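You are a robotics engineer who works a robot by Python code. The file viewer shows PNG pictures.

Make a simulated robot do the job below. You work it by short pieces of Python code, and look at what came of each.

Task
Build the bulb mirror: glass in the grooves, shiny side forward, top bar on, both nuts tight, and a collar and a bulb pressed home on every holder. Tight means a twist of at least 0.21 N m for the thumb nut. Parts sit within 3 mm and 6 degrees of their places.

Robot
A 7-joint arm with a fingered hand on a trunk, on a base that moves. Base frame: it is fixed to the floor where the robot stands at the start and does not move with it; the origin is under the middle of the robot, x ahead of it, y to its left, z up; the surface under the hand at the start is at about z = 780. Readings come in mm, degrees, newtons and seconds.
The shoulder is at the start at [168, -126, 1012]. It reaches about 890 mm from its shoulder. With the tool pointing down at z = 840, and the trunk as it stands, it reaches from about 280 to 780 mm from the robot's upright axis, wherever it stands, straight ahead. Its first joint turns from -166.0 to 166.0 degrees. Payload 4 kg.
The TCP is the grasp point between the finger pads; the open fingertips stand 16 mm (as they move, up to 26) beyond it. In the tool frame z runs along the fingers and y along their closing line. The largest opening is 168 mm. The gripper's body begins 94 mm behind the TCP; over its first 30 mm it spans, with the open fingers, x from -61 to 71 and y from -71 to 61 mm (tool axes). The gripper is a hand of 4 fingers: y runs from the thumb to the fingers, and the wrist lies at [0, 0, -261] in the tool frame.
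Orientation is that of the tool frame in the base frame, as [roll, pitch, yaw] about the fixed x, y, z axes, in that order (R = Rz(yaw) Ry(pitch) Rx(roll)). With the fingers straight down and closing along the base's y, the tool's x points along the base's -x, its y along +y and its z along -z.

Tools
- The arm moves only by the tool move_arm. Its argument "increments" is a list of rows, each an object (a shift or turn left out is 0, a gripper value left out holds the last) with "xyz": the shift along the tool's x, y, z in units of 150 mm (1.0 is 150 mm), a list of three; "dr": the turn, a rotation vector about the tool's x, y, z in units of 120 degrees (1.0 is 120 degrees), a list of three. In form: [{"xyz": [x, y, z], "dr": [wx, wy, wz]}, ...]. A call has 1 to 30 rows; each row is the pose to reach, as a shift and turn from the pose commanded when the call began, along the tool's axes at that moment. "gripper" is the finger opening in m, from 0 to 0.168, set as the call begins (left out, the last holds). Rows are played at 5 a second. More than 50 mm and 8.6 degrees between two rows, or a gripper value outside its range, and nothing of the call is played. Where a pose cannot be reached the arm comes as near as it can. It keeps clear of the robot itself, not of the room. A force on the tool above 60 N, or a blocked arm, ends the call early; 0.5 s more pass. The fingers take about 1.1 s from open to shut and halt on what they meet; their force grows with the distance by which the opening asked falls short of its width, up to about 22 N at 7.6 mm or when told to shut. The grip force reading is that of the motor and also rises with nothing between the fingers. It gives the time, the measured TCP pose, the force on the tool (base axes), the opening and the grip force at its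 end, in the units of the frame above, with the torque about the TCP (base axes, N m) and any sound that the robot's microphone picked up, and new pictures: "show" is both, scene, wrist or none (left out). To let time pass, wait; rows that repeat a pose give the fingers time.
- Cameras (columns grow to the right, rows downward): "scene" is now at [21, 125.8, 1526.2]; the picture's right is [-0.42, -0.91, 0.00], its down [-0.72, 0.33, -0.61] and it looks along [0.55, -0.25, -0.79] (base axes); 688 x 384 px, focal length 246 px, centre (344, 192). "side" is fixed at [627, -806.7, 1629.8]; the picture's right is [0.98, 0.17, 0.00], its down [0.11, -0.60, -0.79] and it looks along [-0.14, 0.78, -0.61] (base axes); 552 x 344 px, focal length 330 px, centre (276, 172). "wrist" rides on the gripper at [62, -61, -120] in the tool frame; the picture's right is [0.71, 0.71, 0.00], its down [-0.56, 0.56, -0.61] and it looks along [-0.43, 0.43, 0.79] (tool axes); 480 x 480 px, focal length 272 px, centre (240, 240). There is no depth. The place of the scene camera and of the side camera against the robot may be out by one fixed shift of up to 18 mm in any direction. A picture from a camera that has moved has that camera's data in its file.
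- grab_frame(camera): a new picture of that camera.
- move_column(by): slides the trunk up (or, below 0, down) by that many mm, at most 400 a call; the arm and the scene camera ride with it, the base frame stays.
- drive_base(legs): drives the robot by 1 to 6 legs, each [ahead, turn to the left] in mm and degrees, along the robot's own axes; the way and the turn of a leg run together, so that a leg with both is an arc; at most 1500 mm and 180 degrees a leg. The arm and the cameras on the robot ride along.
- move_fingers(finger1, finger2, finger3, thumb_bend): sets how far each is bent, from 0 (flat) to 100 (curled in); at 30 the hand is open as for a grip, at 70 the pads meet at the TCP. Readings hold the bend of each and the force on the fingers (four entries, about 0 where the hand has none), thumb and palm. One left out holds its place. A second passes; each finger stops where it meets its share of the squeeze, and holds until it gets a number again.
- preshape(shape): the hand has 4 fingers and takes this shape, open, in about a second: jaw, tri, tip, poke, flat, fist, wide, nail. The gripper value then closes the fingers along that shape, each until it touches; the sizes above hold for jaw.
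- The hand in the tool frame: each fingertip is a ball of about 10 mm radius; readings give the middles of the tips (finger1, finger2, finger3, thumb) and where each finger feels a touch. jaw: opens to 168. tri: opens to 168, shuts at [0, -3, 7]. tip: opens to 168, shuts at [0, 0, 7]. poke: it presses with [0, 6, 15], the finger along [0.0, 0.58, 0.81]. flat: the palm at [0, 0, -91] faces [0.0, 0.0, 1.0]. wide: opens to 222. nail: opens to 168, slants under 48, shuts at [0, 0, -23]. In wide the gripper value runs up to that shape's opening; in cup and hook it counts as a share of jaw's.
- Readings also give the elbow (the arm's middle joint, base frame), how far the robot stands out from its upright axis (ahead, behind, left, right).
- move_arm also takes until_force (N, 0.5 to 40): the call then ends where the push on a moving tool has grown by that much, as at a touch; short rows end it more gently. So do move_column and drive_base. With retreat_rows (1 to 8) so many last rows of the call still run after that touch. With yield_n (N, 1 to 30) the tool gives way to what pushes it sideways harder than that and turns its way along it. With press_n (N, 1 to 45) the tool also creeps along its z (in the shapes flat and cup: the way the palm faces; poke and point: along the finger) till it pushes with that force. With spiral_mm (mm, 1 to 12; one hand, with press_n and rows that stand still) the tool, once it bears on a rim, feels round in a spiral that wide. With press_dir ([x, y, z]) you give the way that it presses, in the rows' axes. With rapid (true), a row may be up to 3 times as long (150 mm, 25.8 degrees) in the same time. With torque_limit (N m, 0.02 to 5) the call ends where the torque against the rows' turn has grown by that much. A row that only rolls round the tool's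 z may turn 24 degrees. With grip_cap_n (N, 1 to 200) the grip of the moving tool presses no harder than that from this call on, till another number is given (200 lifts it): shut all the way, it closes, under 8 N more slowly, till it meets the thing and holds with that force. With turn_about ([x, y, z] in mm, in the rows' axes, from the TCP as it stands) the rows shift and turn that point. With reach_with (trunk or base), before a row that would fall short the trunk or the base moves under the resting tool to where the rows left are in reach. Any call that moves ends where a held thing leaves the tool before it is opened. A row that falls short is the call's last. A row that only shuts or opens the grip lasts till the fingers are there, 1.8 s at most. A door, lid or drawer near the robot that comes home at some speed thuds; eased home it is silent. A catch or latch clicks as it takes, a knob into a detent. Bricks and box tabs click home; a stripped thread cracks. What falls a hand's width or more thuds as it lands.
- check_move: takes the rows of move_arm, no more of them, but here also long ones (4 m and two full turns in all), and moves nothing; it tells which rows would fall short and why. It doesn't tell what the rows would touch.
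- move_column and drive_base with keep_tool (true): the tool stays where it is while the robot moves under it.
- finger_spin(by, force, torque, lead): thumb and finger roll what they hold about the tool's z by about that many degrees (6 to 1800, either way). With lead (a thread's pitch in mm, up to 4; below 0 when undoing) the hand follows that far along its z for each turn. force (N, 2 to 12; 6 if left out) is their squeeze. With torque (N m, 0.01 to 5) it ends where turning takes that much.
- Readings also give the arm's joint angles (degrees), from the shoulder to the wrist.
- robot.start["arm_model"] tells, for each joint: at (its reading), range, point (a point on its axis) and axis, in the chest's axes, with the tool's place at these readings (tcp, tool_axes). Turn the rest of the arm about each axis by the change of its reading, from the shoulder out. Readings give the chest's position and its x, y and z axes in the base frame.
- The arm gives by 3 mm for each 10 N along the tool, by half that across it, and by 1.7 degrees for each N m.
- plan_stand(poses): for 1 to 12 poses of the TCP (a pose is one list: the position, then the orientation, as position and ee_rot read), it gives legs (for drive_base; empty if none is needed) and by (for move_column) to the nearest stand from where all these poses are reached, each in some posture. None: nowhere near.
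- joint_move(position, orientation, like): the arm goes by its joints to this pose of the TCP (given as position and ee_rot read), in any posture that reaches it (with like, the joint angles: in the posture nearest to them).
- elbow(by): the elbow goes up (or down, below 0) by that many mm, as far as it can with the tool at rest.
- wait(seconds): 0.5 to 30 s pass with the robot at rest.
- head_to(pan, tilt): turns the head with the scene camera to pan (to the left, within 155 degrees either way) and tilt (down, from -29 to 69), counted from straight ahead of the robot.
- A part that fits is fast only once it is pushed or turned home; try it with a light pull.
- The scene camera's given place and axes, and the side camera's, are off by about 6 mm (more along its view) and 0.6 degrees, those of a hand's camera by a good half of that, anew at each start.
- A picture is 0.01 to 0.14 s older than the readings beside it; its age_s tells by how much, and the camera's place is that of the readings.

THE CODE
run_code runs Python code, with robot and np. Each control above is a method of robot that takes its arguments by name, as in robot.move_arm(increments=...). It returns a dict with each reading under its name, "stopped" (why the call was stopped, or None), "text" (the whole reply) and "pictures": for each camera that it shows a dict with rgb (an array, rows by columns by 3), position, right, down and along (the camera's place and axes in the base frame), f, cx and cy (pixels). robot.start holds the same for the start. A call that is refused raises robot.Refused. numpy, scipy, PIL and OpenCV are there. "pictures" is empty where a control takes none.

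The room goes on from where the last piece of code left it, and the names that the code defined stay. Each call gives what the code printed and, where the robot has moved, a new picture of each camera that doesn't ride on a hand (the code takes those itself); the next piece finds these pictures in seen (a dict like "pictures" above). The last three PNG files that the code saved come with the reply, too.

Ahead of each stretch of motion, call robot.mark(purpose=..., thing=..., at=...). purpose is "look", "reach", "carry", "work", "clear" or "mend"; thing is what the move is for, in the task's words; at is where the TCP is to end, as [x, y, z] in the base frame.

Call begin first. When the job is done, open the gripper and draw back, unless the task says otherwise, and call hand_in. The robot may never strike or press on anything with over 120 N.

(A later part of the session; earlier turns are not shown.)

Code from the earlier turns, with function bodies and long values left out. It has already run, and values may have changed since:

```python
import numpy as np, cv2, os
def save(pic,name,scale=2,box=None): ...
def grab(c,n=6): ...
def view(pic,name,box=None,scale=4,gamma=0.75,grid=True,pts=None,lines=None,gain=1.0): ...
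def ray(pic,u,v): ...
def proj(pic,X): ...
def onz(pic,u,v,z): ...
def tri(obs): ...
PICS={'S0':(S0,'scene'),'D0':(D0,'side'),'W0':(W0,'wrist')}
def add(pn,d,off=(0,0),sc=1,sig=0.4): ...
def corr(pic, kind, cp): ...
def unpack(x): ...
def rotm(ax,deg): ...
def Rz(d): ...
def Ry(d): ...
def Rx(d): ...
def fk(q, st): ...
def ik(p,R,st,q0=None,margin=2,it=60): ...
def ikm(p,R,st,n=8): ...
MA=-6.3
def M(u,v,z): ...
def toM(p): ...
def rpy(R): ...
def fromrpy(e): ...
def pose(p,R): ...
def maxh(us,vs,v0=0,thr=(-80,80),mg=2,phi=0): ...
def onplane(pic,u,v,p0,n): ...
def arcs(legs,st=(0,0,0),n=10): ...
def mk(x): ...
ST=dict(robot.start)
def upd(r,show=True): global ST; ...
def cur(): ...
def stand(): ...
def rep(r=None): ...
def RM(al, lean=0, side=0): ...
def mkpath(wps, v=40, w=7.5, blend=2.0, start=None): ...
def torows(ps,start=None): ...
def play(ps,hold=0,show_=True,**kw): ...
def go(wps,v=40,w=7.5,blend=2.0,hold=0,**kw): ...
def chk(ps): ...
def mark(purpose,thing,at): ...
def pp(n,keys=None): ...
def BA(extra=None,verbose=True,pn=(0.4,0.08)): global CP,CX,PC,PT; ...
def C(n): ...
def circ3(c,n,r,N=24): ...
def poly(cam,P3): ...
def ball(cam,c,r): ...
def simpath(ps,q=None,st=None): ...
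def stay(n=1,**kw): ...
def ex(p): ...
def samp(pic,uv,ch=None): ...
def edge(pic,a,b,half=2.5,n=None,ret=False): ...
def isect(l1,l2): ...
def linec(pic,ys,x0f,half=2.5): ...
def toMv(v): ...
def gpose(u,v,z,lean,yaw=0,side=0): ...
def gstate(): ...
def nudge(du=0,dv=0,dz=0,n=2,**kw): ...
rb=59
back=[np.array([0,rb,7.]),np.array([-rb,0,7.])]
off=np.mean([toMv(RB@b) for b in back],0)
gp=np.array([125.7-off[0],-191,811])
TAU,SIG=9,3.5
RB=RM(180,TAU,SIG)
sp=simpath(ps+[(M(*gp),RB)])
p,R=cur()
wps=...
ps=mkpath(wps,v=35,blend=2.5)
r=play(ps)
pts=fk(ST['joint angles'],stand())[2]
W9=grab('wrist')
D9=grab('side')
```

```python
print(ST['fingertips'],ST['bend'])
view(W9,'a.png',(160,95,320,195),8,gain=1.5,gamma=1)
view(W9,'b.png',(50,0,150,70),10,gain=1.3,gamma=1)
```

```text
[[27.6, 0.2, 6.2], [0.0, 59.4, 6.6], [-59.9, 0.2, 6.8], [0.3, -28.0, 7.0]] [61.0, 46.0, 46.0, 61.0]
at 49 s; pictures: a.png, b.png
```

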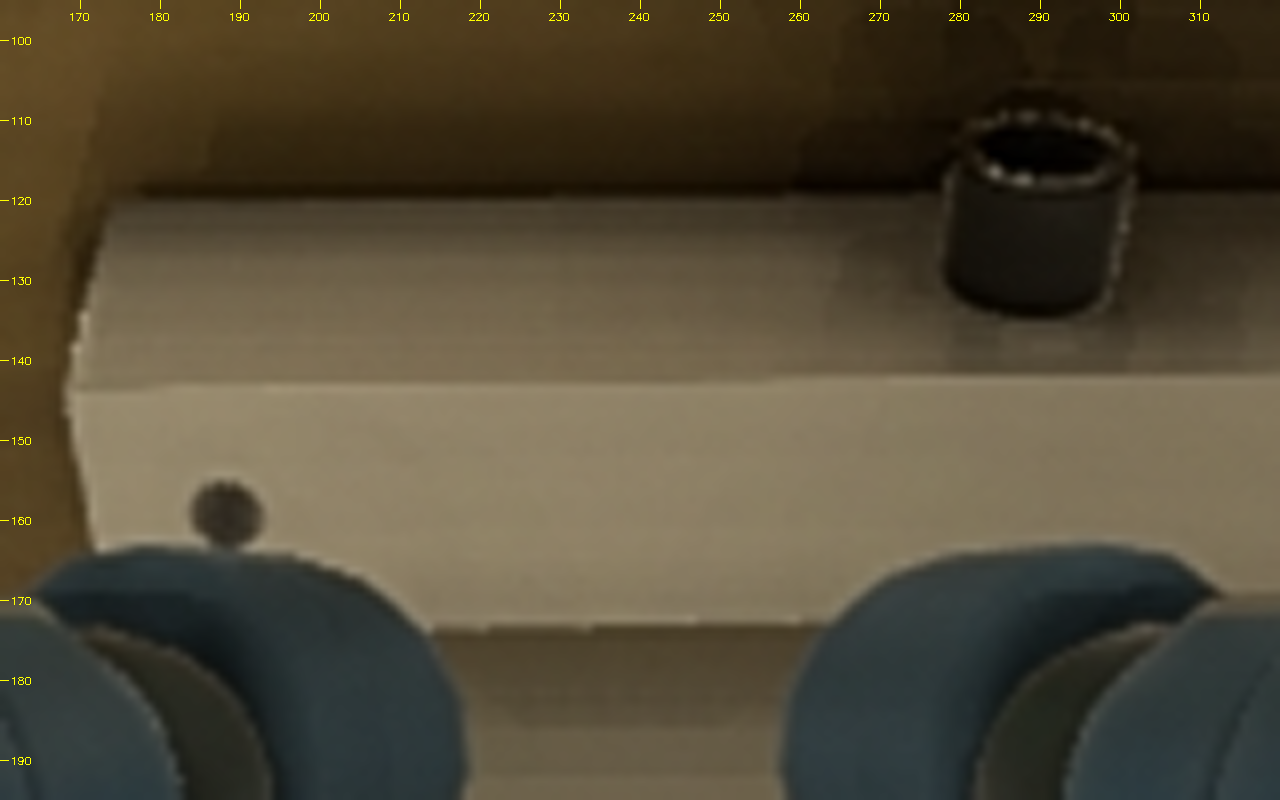

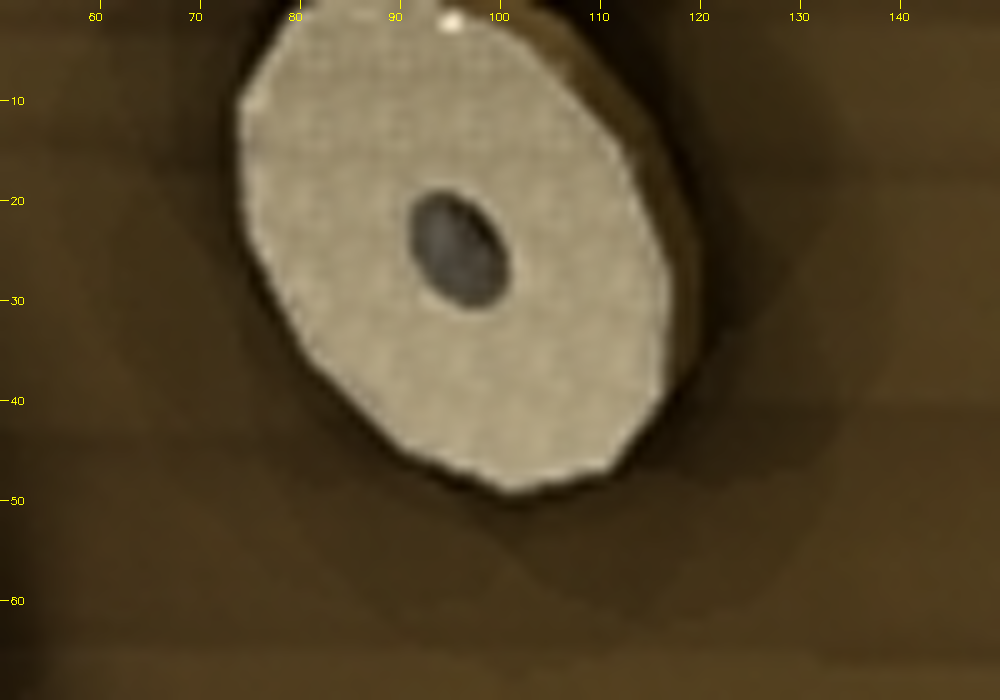

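```python
add('W9',dict(hR=(227,514),TR=(1038,212)),(160,95),8,0.5); add('W9',dict(nB=(460,250)),(50,0),10,0.5)
BA(ex)
for k in ['hL','hR','TL','TR','nB','sL','sR','pRof','fbB']: print(k,toM(PT[k]))
w9=C('W9'); zt=PT['hR'][2]
for nm,a,b,z in [('frontT',(175,143.3),(400,140.5),zt),('back',(216,173.7),(262,173),zt),('back2',(392,170.2),(420,169.8),zt),('frontB',(178,119.8),(275,119.2),782),('end',(168.7,146),(171.5,162),zt),('tableback',(5,176),(70,175.5),782),('baseback',(280,91.7),(350,91.7),821)]:
    e=edge(W9,a,b,1.5); print(nm,[toM(onz(w9,*x,z)) for x in e])
print('hole d',[toM(onz(w9,160+u/8,95+514/8,zt)) for u in (190,264)])
print('nut',[toM(onz(w9,50+u/10,v/10,PT['nB'][2]))-toM(PT['nB']) for u,v in [(238,100),(510,492),(670,275),(610,468),(305,355),(410,230),(510,270)]])
d9=corr(D9,'side',CP); p,R=cur()
for nm,uv,vv in [('capOut',(534,975),-238),('capIn',(465,972),-238),('knuck',(570,905),-250)]: print(nm,toM(onplane(d9,330+uv[0]/6,90+uv[1]/6,M(0,vv,0),Rz(MA)[:,1])))
print([toM(p+R@np.array(t)) for t in ST['fingertips']])
```

```text
{'scene': (array([-0.97, -0.38, -2.21]), array([ 0.23, -0.11,  0.12])), 'side': (array([0.27, 2.43, 3.12]), array([-0.22,  0.14,  0.04])), 'wrist': (array([ 0.2 ,  0.77, -2.18]), array([-0.14,  0.34,  0.03])), 'shift': array([ 1.7 ,  2.89, -7.33])}
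rms 0.3427076800206048
hL [ 99.4  38.9 827.1]
hR [ 100.1 -231.1  827.1]
TL [ 77.7 -50.3 804.5]
TR [  77.6 -140.4  804.5]
nB [  11.9 -287.3  796.2]
sL [  -3.2  137.5 1138.8]
sR [  -2.6 -132.7 1138.8]
pRof [ -18.  -147.8 1084. ]
fbB [ -42.3 -161.6  784. ]
frontT [array([  85.2, -240.4,  827.1]), array([ 85.1, -45.5, 827.1])]
back [array([ 115.1, -207.5,  827.1]), array([ 115.4, -164.7,  827.1])]
back2 [array([115. , -39.5, 827.1]), array([115.1, -11.5, 827.1])]
frontB [array([  85.4, -242.1,  782. ]), array([  85.4, -149.2,  782. ])]
end [array([  87.6, -246.2,  827.1]), array([ 102.6, -246.2,  827.1])]
tableback [array([ 145.3, -434.1,  782. ]), array([ 146.1, -367.1,  782. ])]
baseback [array([  47.6, -155.5,  821. ]), array([  47.7, -100.4,  821. ])]
hole d [array([ 100.1, -235.1,  827.1]), array([ 100.2, -227. ,  827.1])]
nut [array([ -7.9, -11.9,   0. ]), array([14.4, -1.6,  0. ]), array([ 1.3, 14.1,  0. ]), array([12.8,  6.2,  0. ]), array([  6.2, -13.1,   0. ]), array([-1. , -3.1,  0. ]), array([1.2, 3. , 0. ])]
capOut [ 138.9 -238.   942.1]
capIn [ 112.6 -238.   934.9]
knuck [ 137.5 -250.   999.9]
[array([  60.1, -174.4,  928.9]), array([ 120.5, -151.7,  939.6]), array([ 122.3, -235.7,  934.6]), array([  60.2, -213.5,  925.8])]
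at 49 s; pictures: none, as the robot has not moved
```

```python
def tips(): 
    p,R=cur(); return np.array([toM(p+R@np.array(t)) for t in ST['fingertips']])
r=go([(M(81,-191,870),RB,25),(M(82.5,-191,846),RB,10)],blend=2,hold=1)
print(tips())
pts=fk(ST['joint angles'],stand())[2]; print('sh',toM(pts[2])[:2],'J5',toM(pts[4]),'J6',toM(pts[5]))
W10=grab('wrist'); PICS['W10']=(W10,'wrist'); view(W10,'a.png',(60,60,460,340),3,pts=pp('W10'),gain=1.4)
D9=grab('side'); view(D9,'b.png',(350,200,440,300),12,gamma=0.7)
```

```text
t 51.6 M [  81.1 -191.5  845.5] rpy [171.3, 4.0, 128.5] F [-0.4, 0.2, 0.7] T [-0.01, 0.04, 0.02] w 25.0 gf 0.1 stop None
   q [17.3, -7.3, 25.0, 123.1, -3.4, 22.8, -42.4] chest [255.4, -108.6, 1104.0] ff [0.0, 0.1, 0.0, 0.0, 0.0, 0.0]
   extra {"joints allow a turn about the tool's z of": [230.0, -140.0]}
[[  62.8 -171.4  837.5]
 [ 123.4 -149.3  848. ]
 [ 124.4 -233.3  843. ]
 [  62.5 -210.6  834.4]]
sh [-284.5 -216.9] J5 [   1.2 -211.3 1166. ] J6 [  40.7 -206.1 1102.5]
at 52 s; pictures: scene, side, a.png, b.png
```

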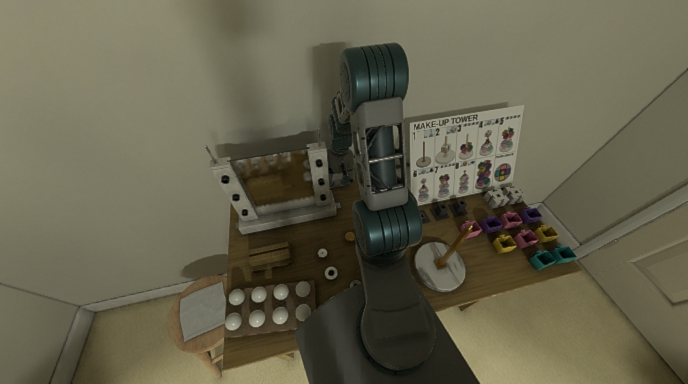

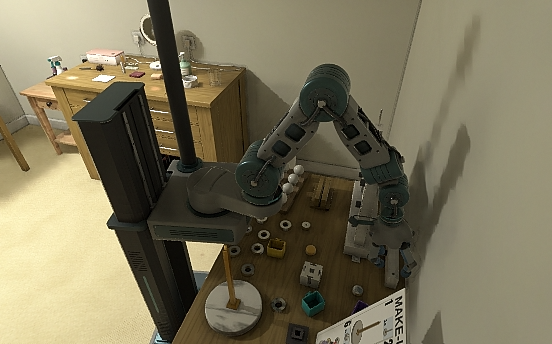

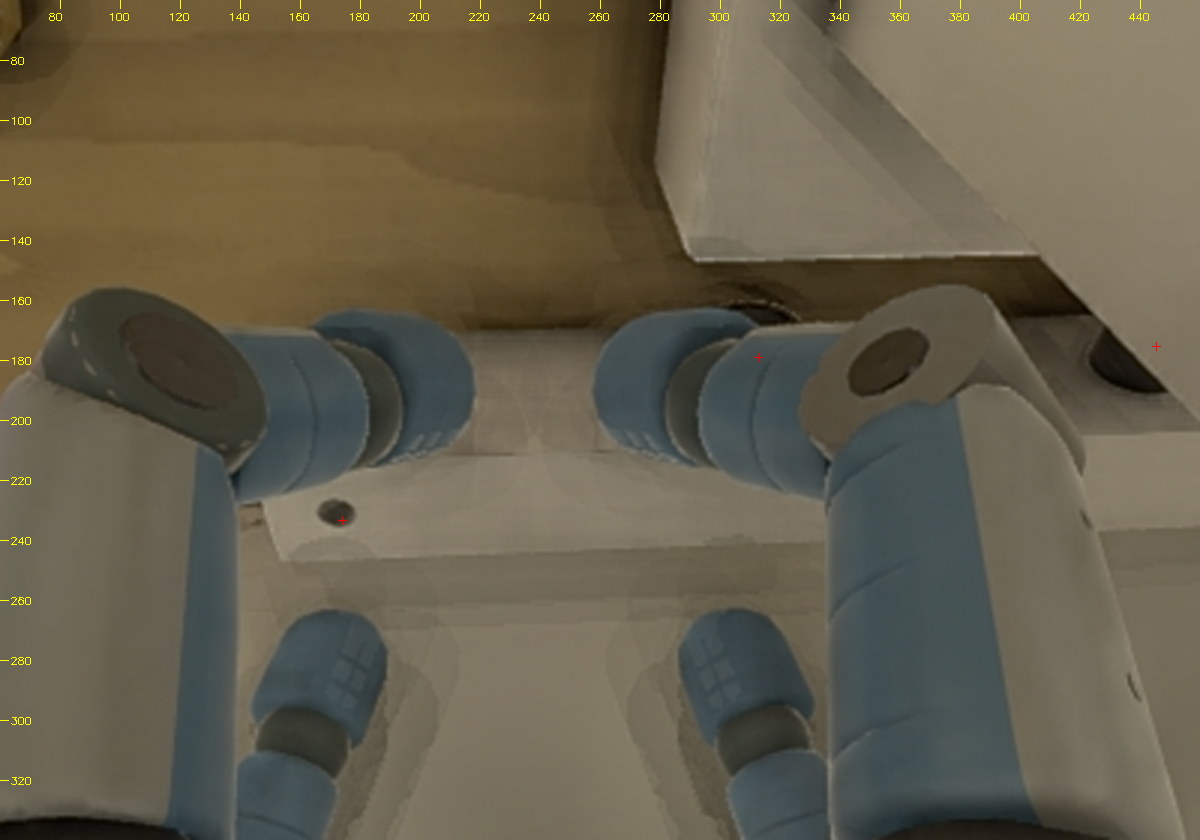

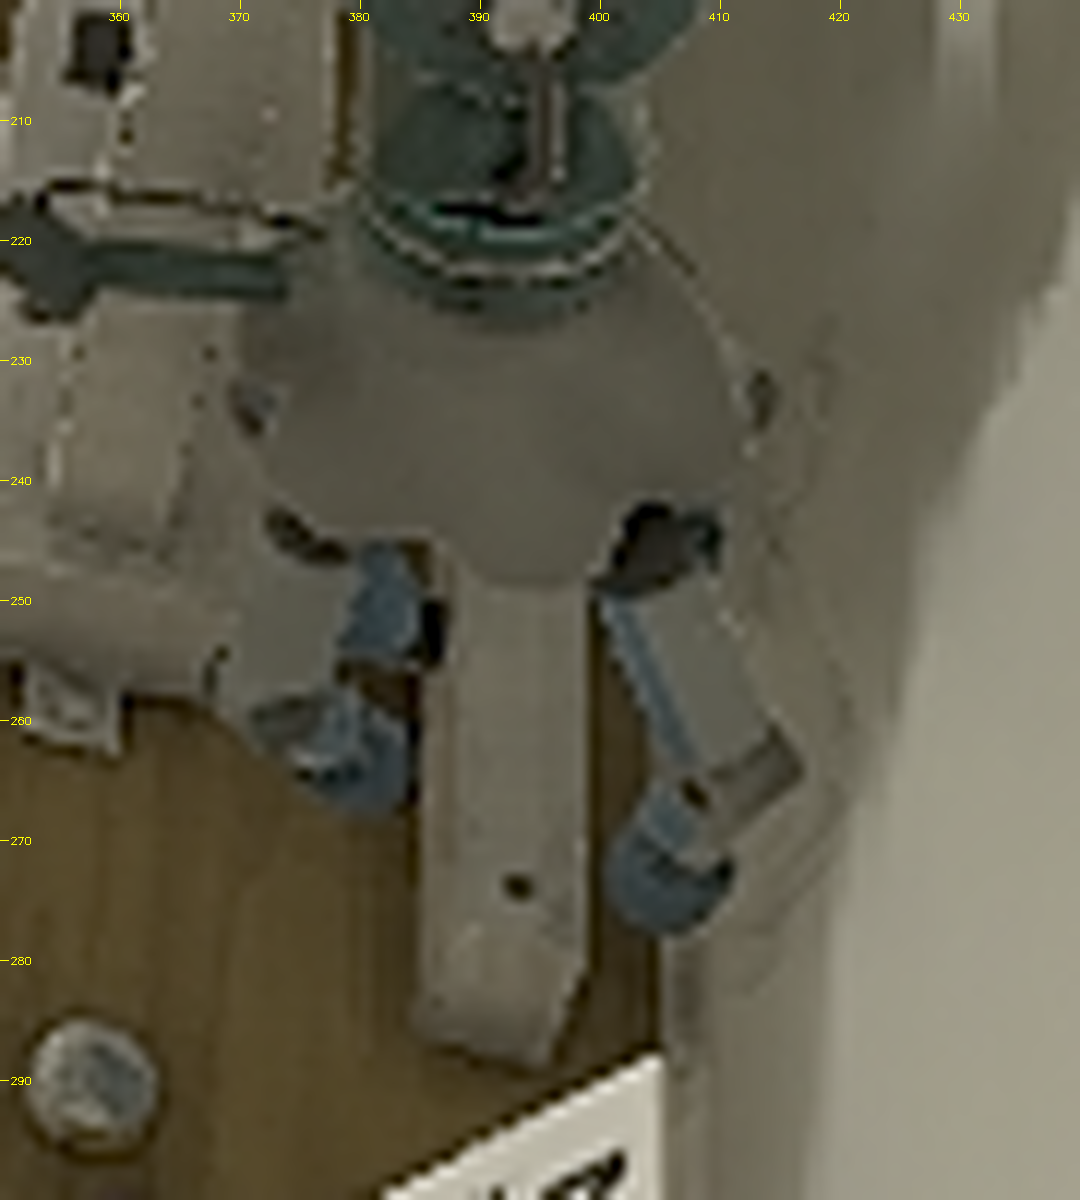

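```python
r=go([(M(83.3,-191.5,838),RB,4),(M(83.3,-191.5,812.5),RB,5)],blend=1,until_force=4)
print(tips(),ST.get('touch'))
W11=grab('wrist'); PICS['W11']=(W11,'wrist'); view(W11,'a.png',(60,100,460,380),3,pts=pp('W11'),gain=1.4)
D9=grab('side'); view(D9,'b.png',(350,200,440,300),12,gamma=0.7)
```

```text
t 53.9 M [  83.1 -191.3  820. ] rpy [171.0, 3.6, 128.8] F [2.1, -1.7, 2.0] T [0.06, 0.07, -0.03] w 25.2 gf 1.6 stop stopped in row 9: the force on the tool changed by as much as was asked; the commanded pose now lies on the row's line, as far along as the tool got
   q [17.4, -7.2, 29.9, 122.2, -3.8, 18.8, -43.0] chest [255.5, -108.7, 1104.0] ff [2.8, 0.0, 0.0, 0.0, 0.0, 0.0]
   extra {'touch': [[44.4, -4.9, -3.8], None, None, None], "joints allow a turn about the tool's z of": [230.0, -140.0], 'stopped in row 9': "the force on the tool changed by as much as was asked; the commanded pose now lies on the row's line, as far along as the tool got"}
[[  63.7 -170.2  810.7]
 [ 125.1 -148.9  822.8]
 [ 126.6 -232.9  817.1]
 [  64.6 -210.4  808.7]] [[44.4, -4.9, -3.8], None, None, None]
at 54 s; pictures: scene, side, a.png, b.png
```

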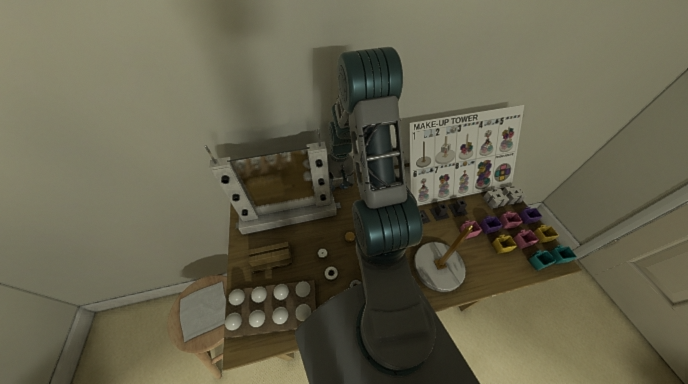

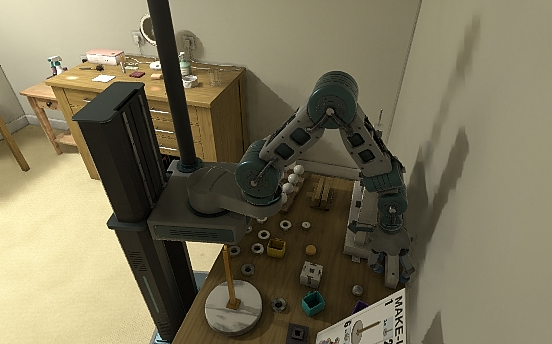

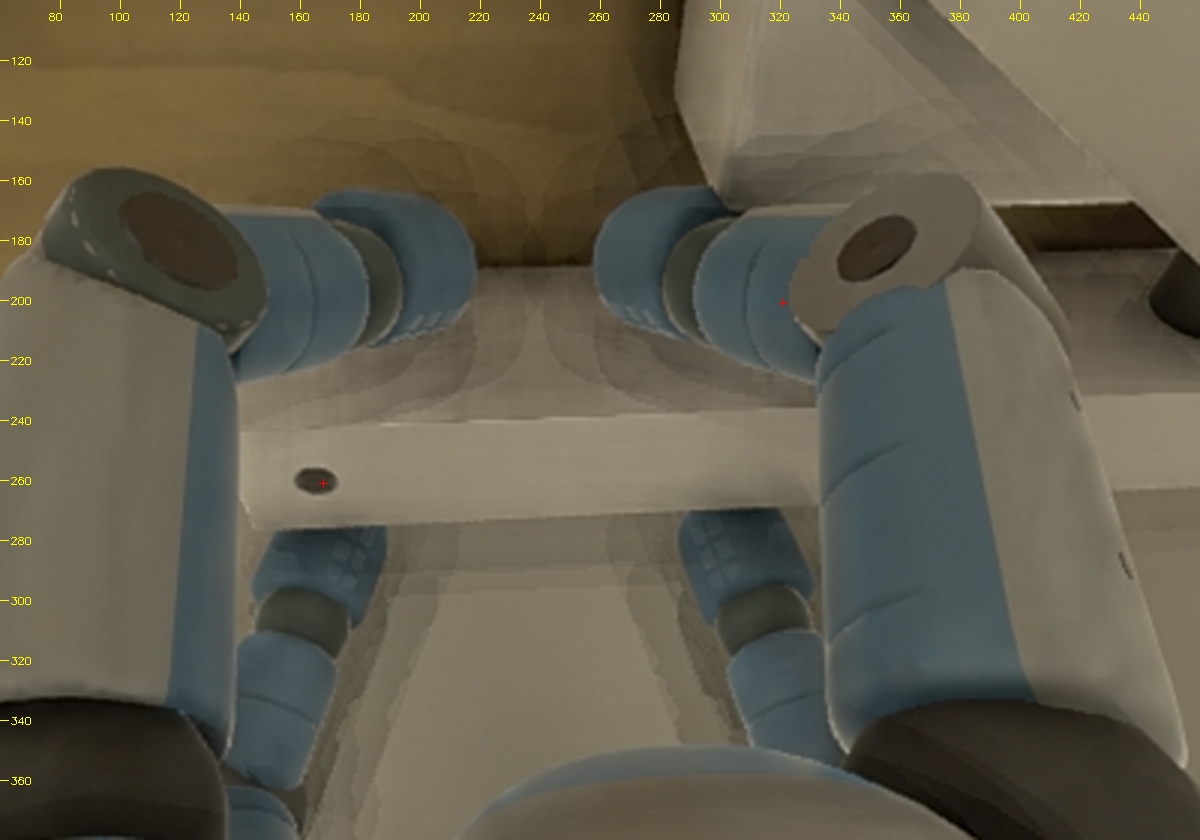

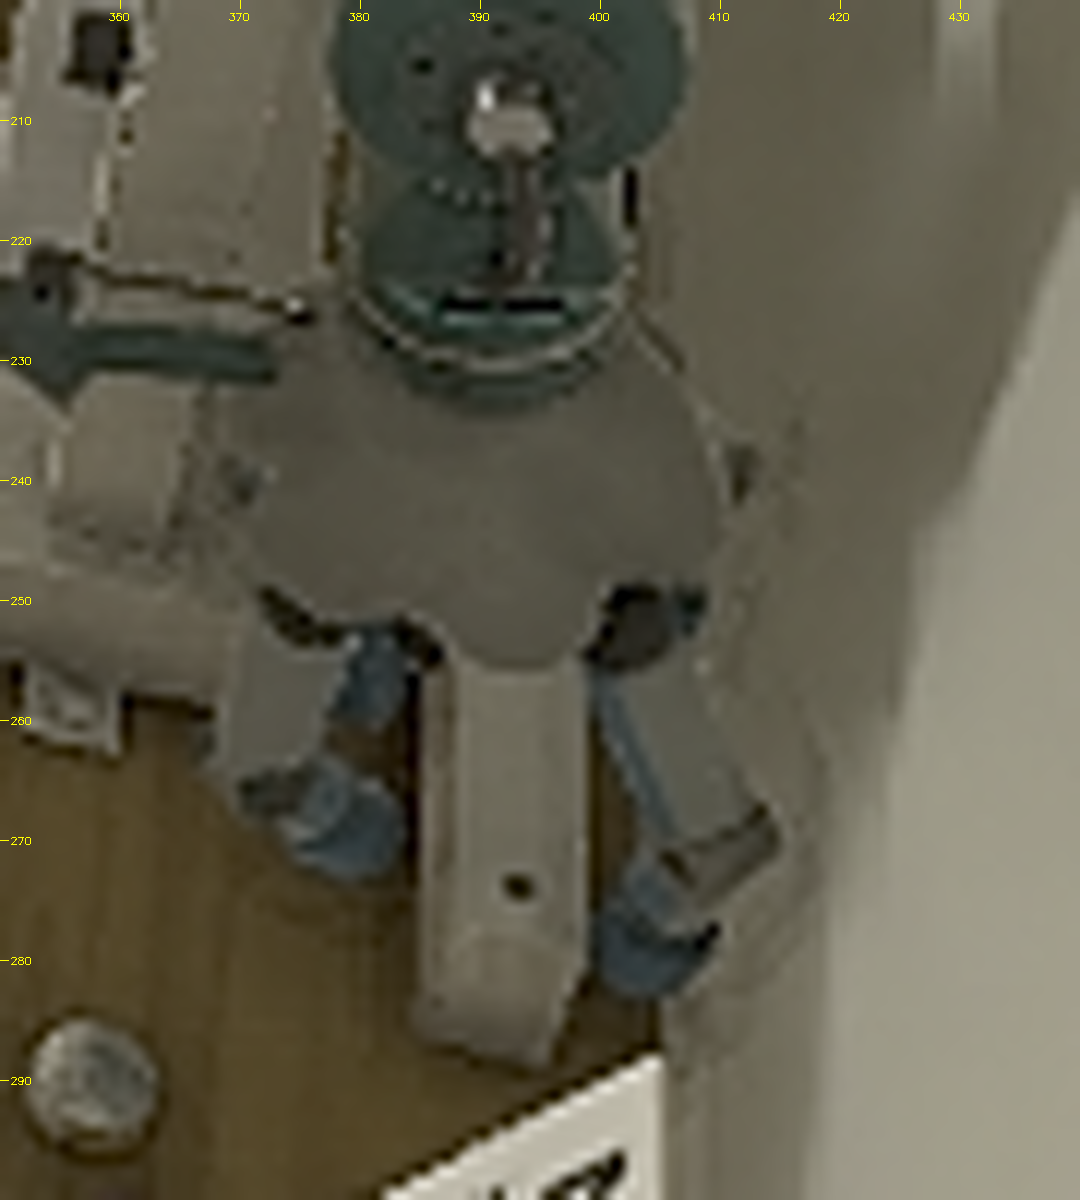

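```python
r=upd(robot.move_fingers(finger1=67,thumb_bend=67)); print(tips(),ST.get('touch'))
r=nudge(0,0,-7,n=2,until_force=4); print(tips(),ST.get('touch'))
if not r['stopped']:
    r=upd(robot.move_fingers(finger1=74,finger2=56,finger3=56,thumb_bend=74)); print(r['fingertips'],r['bend'],r.get('touch'))
W11=grab('wrist'); PICS['W11']=(W11,'wrist'); view(W11,'a.png',(60,100,460,380),3,pts=pp('W11'),gain=1.4)
D9=grab('side'); view(D9,'b.png',(350,200,440,300),12,gamma=0.7)
```

```text
t 54.9 M [  82.7 -189.9  819.2] rpy [171.1, 3.7, 128.9] F [0.3, 0.2, -1.0] T [-0.01, 0.04, -0.03] w 12.6 gf 0.0 stop None
   q [17.4, -7.2, 30.0, 122.5, -3.7, 18.4, -43.0] chest [255.4, -108.6, 1104.0] ff [0.1, 0.0, 0.0, 0.0, 0.0, 0.0]
   extra {'mean force': [0.65, -0.27, 0.66]}
[[  68.3 -172.8  810. ]
 [ 124.7 -147.4  821.9]
 [ 126.3 -231.4  816.4]
 [  73.3 -201.3  809.6]] None
t 55.8 M [  83.8 -190.3  811.4] rpy [170.9, 3.7, 128.7] F [2.3, 0.0, 0.8] T [0.04, 0.04, -0.01] w 9.8 gf 0.5 stop None
   q [17.5, -7.1, 31.3, 122.2, -3.8, 17.5, -43.1] chest [255.5, -108.5, 1104.0] ff [1.8, 0.0, 0.0, 0.0, 0.0, 0.0]
   extra {'touch': [[44.1, -3.8, -10.9], None, None, None], "joints allow a turn about the tool's z of": [230.0, -140.0]}
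[[  71.8 -176.9  802. ]
 [ 125.9 -147.9  814.3]
 [ 127.3 -231.9  808.6]
 [  74.3 -201.6  801.7]] [[44.1, -3.8, -10.9], None, None, None]
t 56.8 M [  81.3 -192.2  813.7] rpy [171.2, 3.9, 128.8] F [0.5, -1.2, 0.9] T [-0.07, 0.0, -0.01] w 0.2 gf 15.8 stop None
   q [17.4, -7.2, 31.2, 122.4, -3.5, 17.3, -43.1] chest [255.4, -108.7, 1104.0] ff [0.0, 7.1, 7.1, 0.0, 17.7, 0.0]
   extra {'mean force': [0.25, -0.95, 1.02], 'touch': [None, [5.2, 50.3, 5.7], [-48.3, -4.6, 6.5], [-2.2, -4.0, 6.5]]}
[[12.8, 0.4, 6.4], [-0.3, 53.6, 6.3], [-52.8, -0.1, 8.3], [0.2, -7.9, 5.4]] [69.0, 49.0, 49.0, 70.0] [None, [5.2, 50.3, 5.7], [-48.3, -4.6, 6.5], [-2.2, -4.0, 6.5]]
at 57 s; pictures: scene, side, a.png, b.png
```

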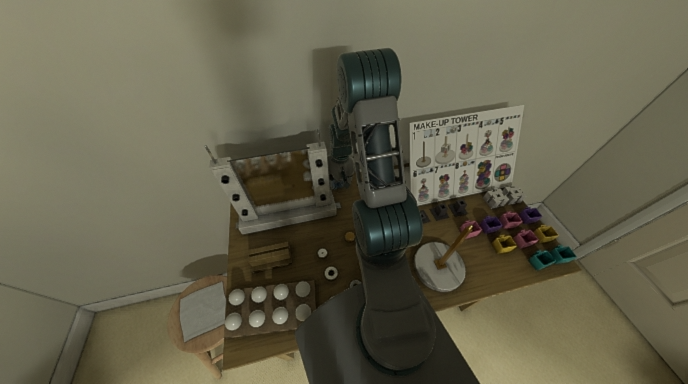

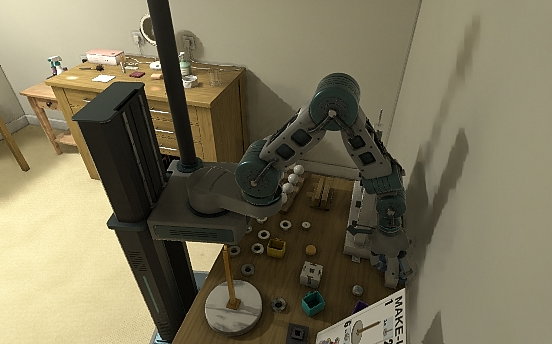

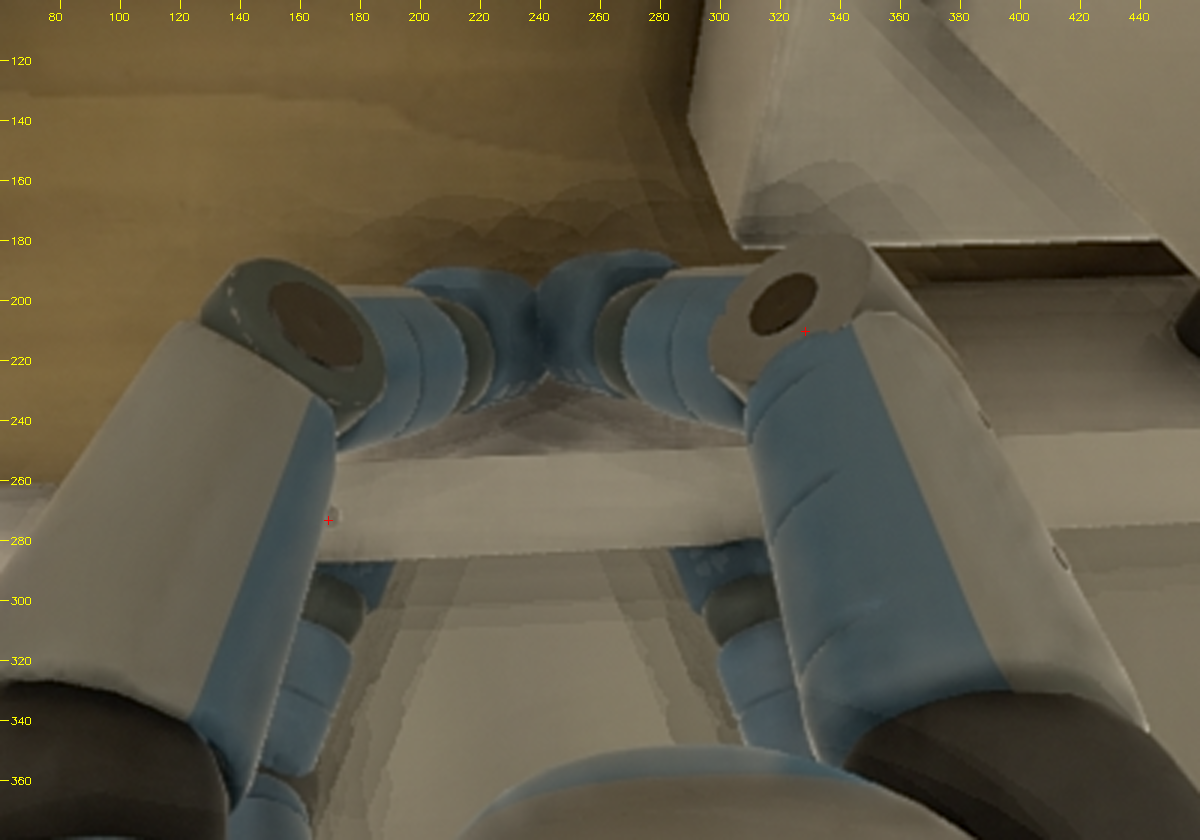

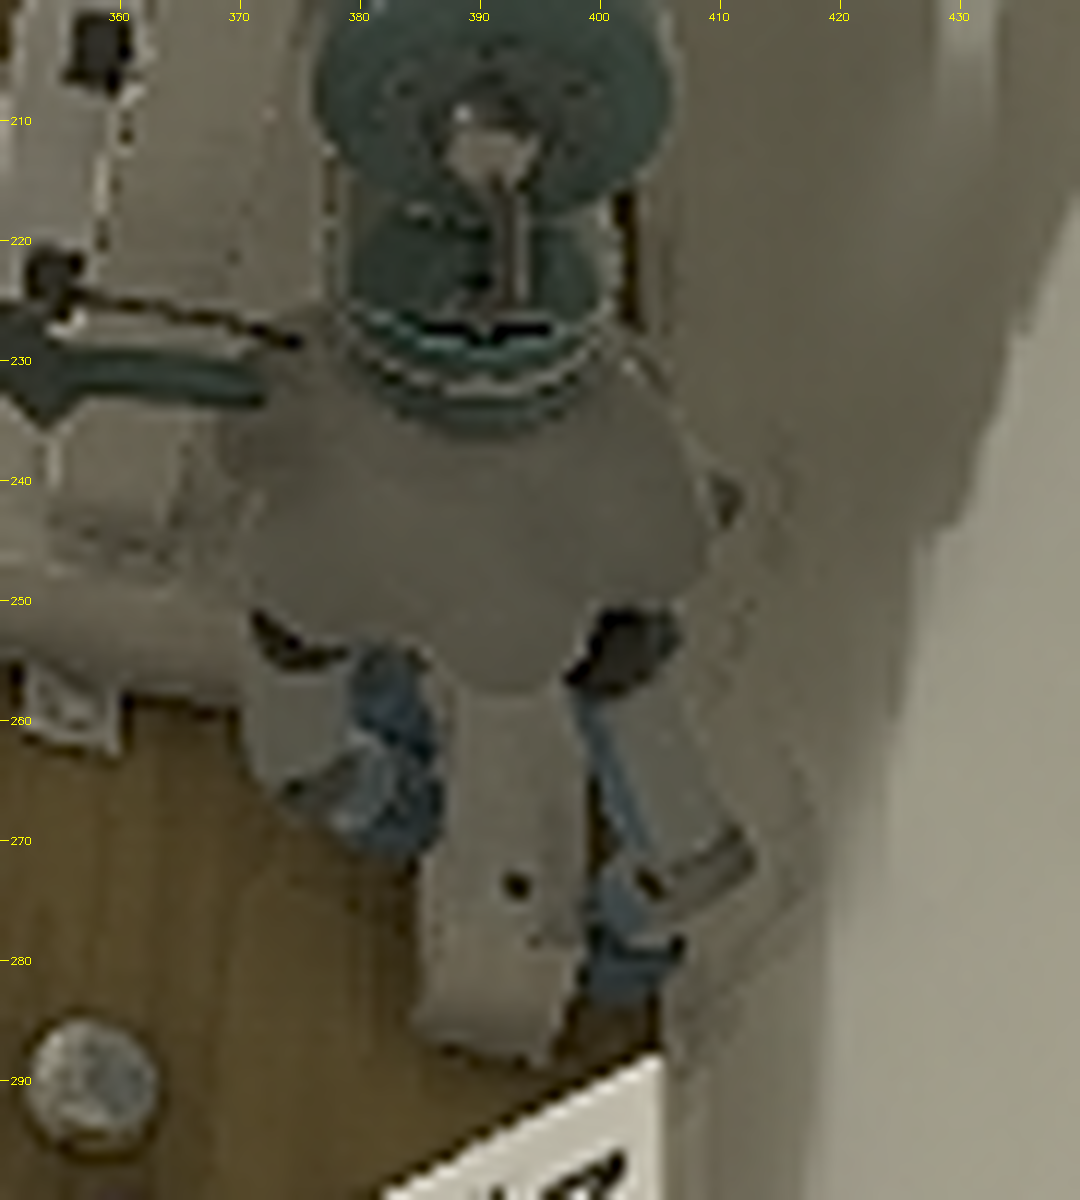

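```python
r=upd(robot.wait(seconds=0.6)); print(r['fingertips'],r['bend'])
B0=cur(); WB0=grab('wrist',4); PICS['WB0']=(WB0,'wrist')
mark('carry','top bar',M(-21,-93,1113))
p,R=cur()
r=go([(p+Rz(MA)@[-1,0,8],R,4),(p+Rz(MA)@[-4,0,30],R,10)],blend=1.5,hold=2)
print(r['fingertips'],r['bend'])
WB1=grab('wrist',4); view(WB0,'a.png',(60,130,480,330),3,gain=1.4); view(WB1,'b.png',(60,130,480,330),3,gain=1.4)
D9=grab('side'); view(D9,'c.png',(350,170,440,300),9,gamma=0.7)
```

```text
t 57.4 M [  81.4 -192.1  813.7] rpy [171.2, 3.9, 128.8] F [0.3, -2.1, 1.5] T [-0.04, 0.06, 0.0] w 0.2 gf 16.3 stop None
   q [17.4, -7.2, 31.2, 122.4, -3.5, 17.3, -43.1] chest [255.4, -108.7, 1104.0] ff [0.0, 7.1, 7.1, 0.1, 17.9, 0.0]
   extra {'mean force': [-0.35, -1.42, 1.1], 'touch': [None, [4.8, 50.4, 6.3], [-48.0, -5.6, 6.3], [-1.6, -4.4, 6.9]]}
[[12.8, 0.4, 6.4], [-0.3, 53.6, 6.3], [-52.8, -0.1, 8.3], [0.2, -7.9, 5.4]] [69.0, 49.0, 49.0, 70.0]
t 59.1 M [  77.6 -190.4  841.8] rpy [171.2, 3.9, 129.0] F [-0.5, 0.3, -1.5] T [-0.16, 0.09, -0.02] w 0.3 gf 16.2 stop None
   q [17.4, -7.3, 25.1, 124.1, -3.5, 21.7, -42.8] chest [255.6, -108.6, 1104.0] ff [0.0, 6.6, 8.0, 0.0, 18.0, 0.0]
   extra {'mean force': [-0.33, -0.48, -2.62], 'touch': [None, [4.6, 49.1, 5.6], [-47.4, -5.1, 6.4], [-2.4, -3.8, 7.8]], "joints allow a turn about the tool's z of": [230.0, -140.0]}
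[[12.8, 0.4, 6.4], [-0.3, 53.6, 6.3], [-53.3, -1.0, 7.3], [0.2, -7.9, 5.4]] [69.0, 49.0, 49.0, 70.0]
at 59 s; pictures: scene, side, a.png, b.png, c.png
```

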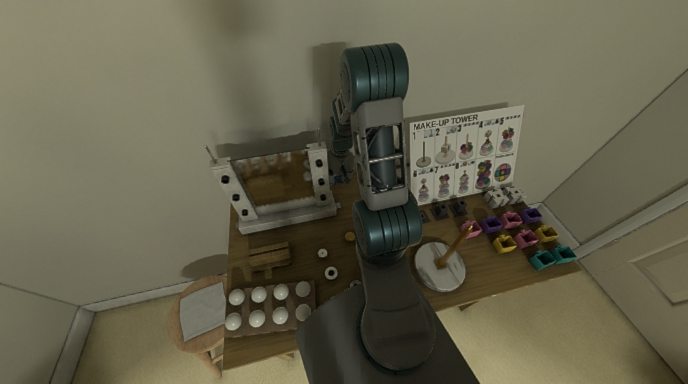

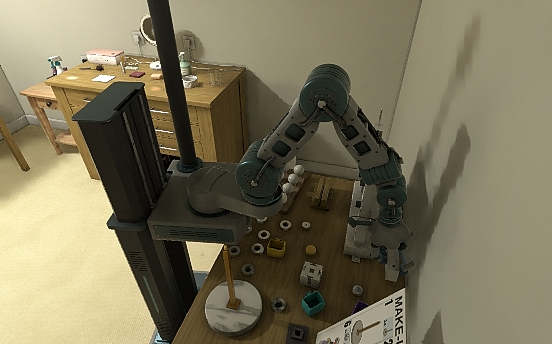

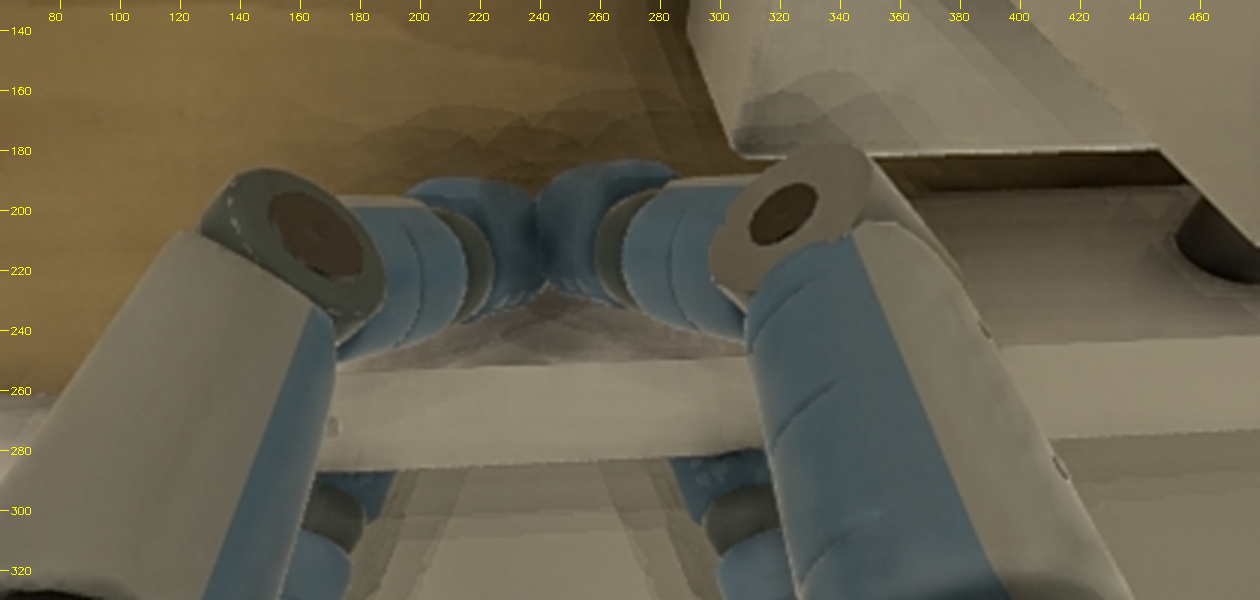

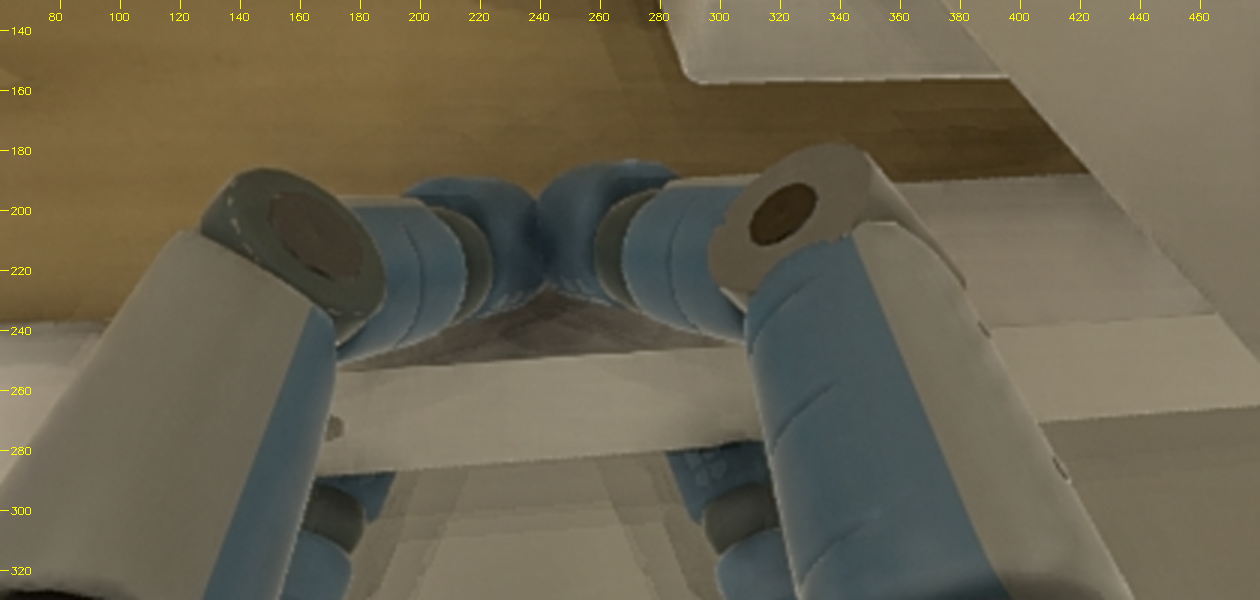

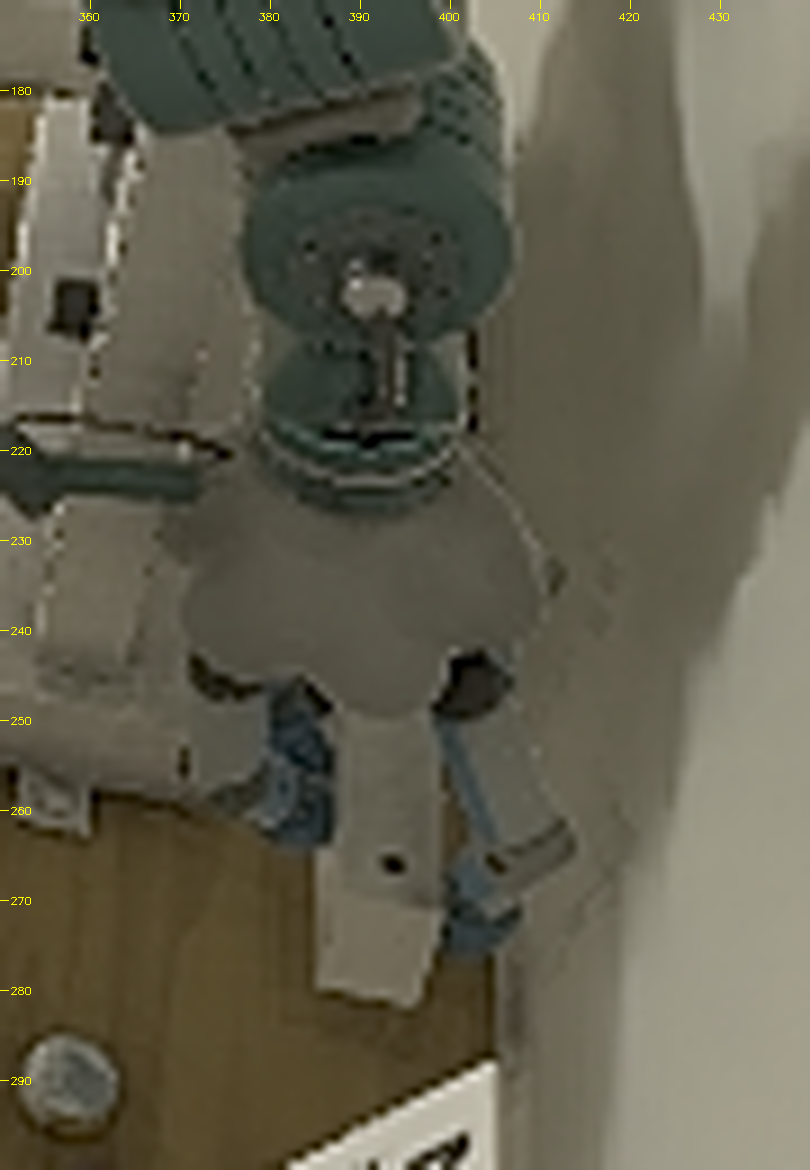

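```python
r=upd(robot.move_fingers(finger1=76)); print(r['fingertips'],r['bend'])
WB2=grab('wrist',4)
def baredges(Wp):
    return edge(Wp,(180,252.5),(305,246),4),edge(Wp,(400,239),(460,235.5),5),edge(Wp,(200,286),(280,280.5),4),edge(Wp,(415,270),(475,266),6)
for Wp in (WB1,WB2): print(np.array(baredges(Wp))[:,:,1].ravel())
view(WB2,'b.png',(60,130,480,330),3,gain=1.4)
```

```text
t 60.0 M [  77.8 -190.5  841.7] rpy [171.2, 4.0, 128.8] F [-0.6, 0.1, -3.0] T [-0.18, 0.04, -0.03] w 0.1 gf 17.2 stop None
   q [17.4, -7.3, 25.1, 124.1, -3.5, 21.7, -42.8] chest [255.6, -108.5, 1104.0] ff [0.1, 6.7, 8.1, 0.0, 20.5, 0.0]
   extra {'mean force': [0.2, 0.02, -2.23], 'touch': [None, [5.2, 49.4, 6.5], [-48.0, -5.0, 7.5], [-1.9, -4.1, 7.4]]}
[[12.0, 0.3, 5.1], [-0.3, 53.6, 6.3], [-53.3, -1.0, 7.3], [0.2, -7.9, 5.4]] [70.0, 49.0, 49.0, 70.0]
[253.6 245.1 239.  235.5 286.4 280.3 270.1 265.6]
[252.5 246.  239.3 235.4 286.3 280.3 270.1 265.6]
at 60 s; pictures: scene, side, b.png
```

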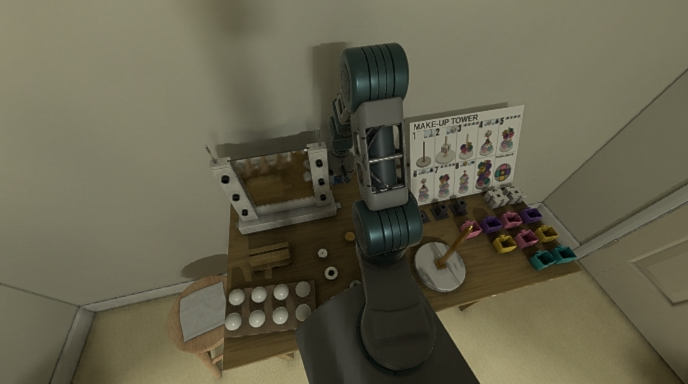

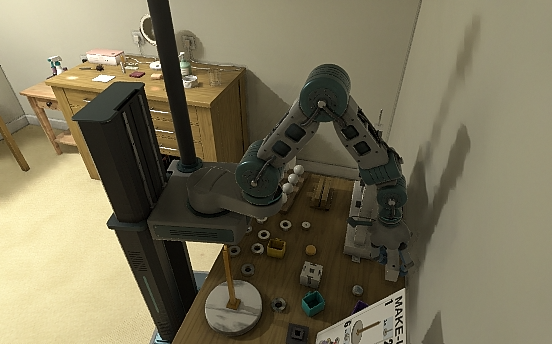

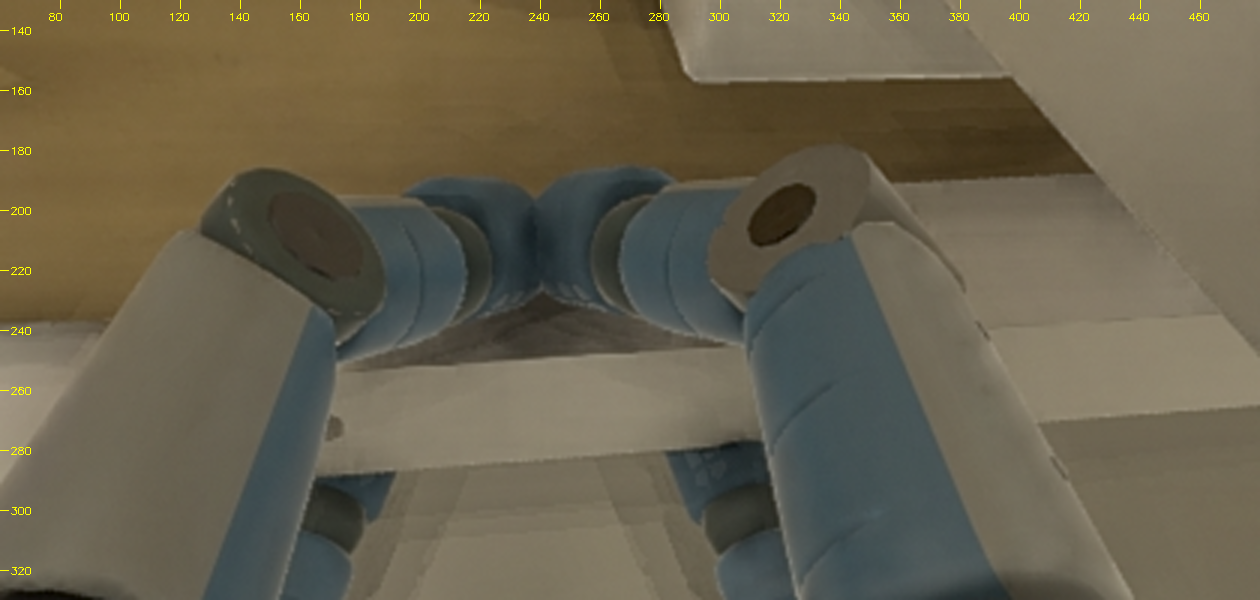

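```python
RH=RM(180,8.8,5.8)
wps=[(M(74,-192,900),RB,20),(M(74,-192,1060),RM(180,9,3)),(M(68,-140,1140),RM(180,8.8,3.2)),(M(45,-105,1188),RM(180,8.8,4.2)),(M(-20.4,-93,1186),RH,14)]
ps=mkpath(wps,v=26,blend=2.5)
print(len(ps)); chk(ps); sp=simpath(ps)
for (p_,R_),q in list(zip(ps,sp))[::2]+[(ps[-1],sp[-1])]:
    pts=fk(q[:7],stand())[2]; print(toM(p_),q,'sh',toM(pts[2])[:2],'J5',toM(pts[4]),'J6',toM(pts[5]))
```

```text
23
every row is in reach
fingertips at the last pose, as now bent (base frame): [[747.0, -38.0, 1181.0], [796.0, -14.0, 1189.0], [788.0, -88.0, 1181.0], [749.0, -52.0, 1179.0]]
[  77.5 -190.6  845.9] [ 17.4  -7.3  24.3 124.2  -3.5  22.4 -42.7   0. ] sh [-284.3 -216.9] J5 [  -2.4 -211.5 1166.8] J6 [  36.6 -206.2 1103. ]
[  75.6 -191.4  875.2] [ 17.5  -7.3  19.  124.3  -3.8  27.6 -42.4   0. ] sh [-284.4 -217.2] J5 [  -9.8 -212.7 1192.3] J6 [  34.8 -207.1 1132.3]
[  74.1 -192.   918.9] [ 17.5  -7.3  12.1 122.9  -4.1  35.9 -41.8   0. ] sh [-284.4 -217.4] J5 [ -19.4 -213.6 1228.9] J6 [  33.4 -207.5 1176. ]
[  74.  -192.   969.2] [ 17.5  -7.1   5.9 119.1  -4.5  45.8 -41.    0. ] sh [-284.3 -217.2] J5 [ -27.8 -213.6 1269.3] J6 [  33.3 -206.9 1226.4]
[  74. -192. 1020.] [ 17.3  -6.9   1.6 113.4  -5.4  55.9 -39.9   0. ] sh [-284.3 -216.8] J5 [ -34.3 -213.9 1308.6] J6 [  33.3 -206.2 1277.2]
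[  73.1 -183.9 1068.3] [ 16.4  -6.7  -1.  106.4  -6.8  65.4 -37.4   0. ] sh [-284.  -214.2] J5 [ -39.  -208.2 1345.3] J6 [  32.5 -197.7 1325.6]
[  70.1 -158.5 1111.5] [ 14.   -7.1  -1.9  98.8  -8.9  73.8 -32.3   0.1] sh [-283.5 -207.3] J5 [ -42.5 -189.5 1377.6] J6 [  30.  -172.7 1368.8]
[  61.3 -130.8 1152.4] [ 13.3  -9.1  -1.9  90.6 -17.1  81.7 -21.3   0.1] sh [-283.5 -205.3] J5 [ -47.1 -176.9 1408. ] J6 [  21.4 -146.6 1409.6]
[  41.9 -107.8 1182.6] [ 41.3 -55.1   7.1  74.   -8.7  89.1 -11.7   0.1] sh [-305.9 -282.3] J5 [ -59.6 -167.9 1428.1] J6 [   2.  -126.8 1439.6]
[  16.1  -99.7 1187.1] [ 42.9 -60.5   3.4  77.6  -5.6  88.9 -11.1   0. ] sh [-308.2 -286.2] J5 [ -84.7 -163.7 1432.3] J6 [ -23.6 -121.9 1443.9]
[  -9.7  -95.  1186.3] [ 42.7 -62.9  -1.6  83.6  -5.3  87.6  -8.8   0.1] sh [-307.9 -285.7] J5 [-108.8 -164.4 1432.4] J6 [ -49.3 -120.2 1442.9]
[ -20.4  -93.  1186. ] [ 42.  -63.3  -3.9  86.2  -4.9  87.2  -8.1   0.1] sh [-306.9 -284. ] J5 [-119.  -164.5 1432.3] J6 [ -60.  -119.4 1442.4]
[ -20.4  -93.  1186. ] [ 42.  -63.3  -3.9  86.2  -4.9  87.2  -8.1   0.1] sh [-306.9 -284. ] J5 [-119.  -164.5 1432.3] J6 [ -60.  -119.4 1442.4]
at 60 s; pictures: scene, side
```

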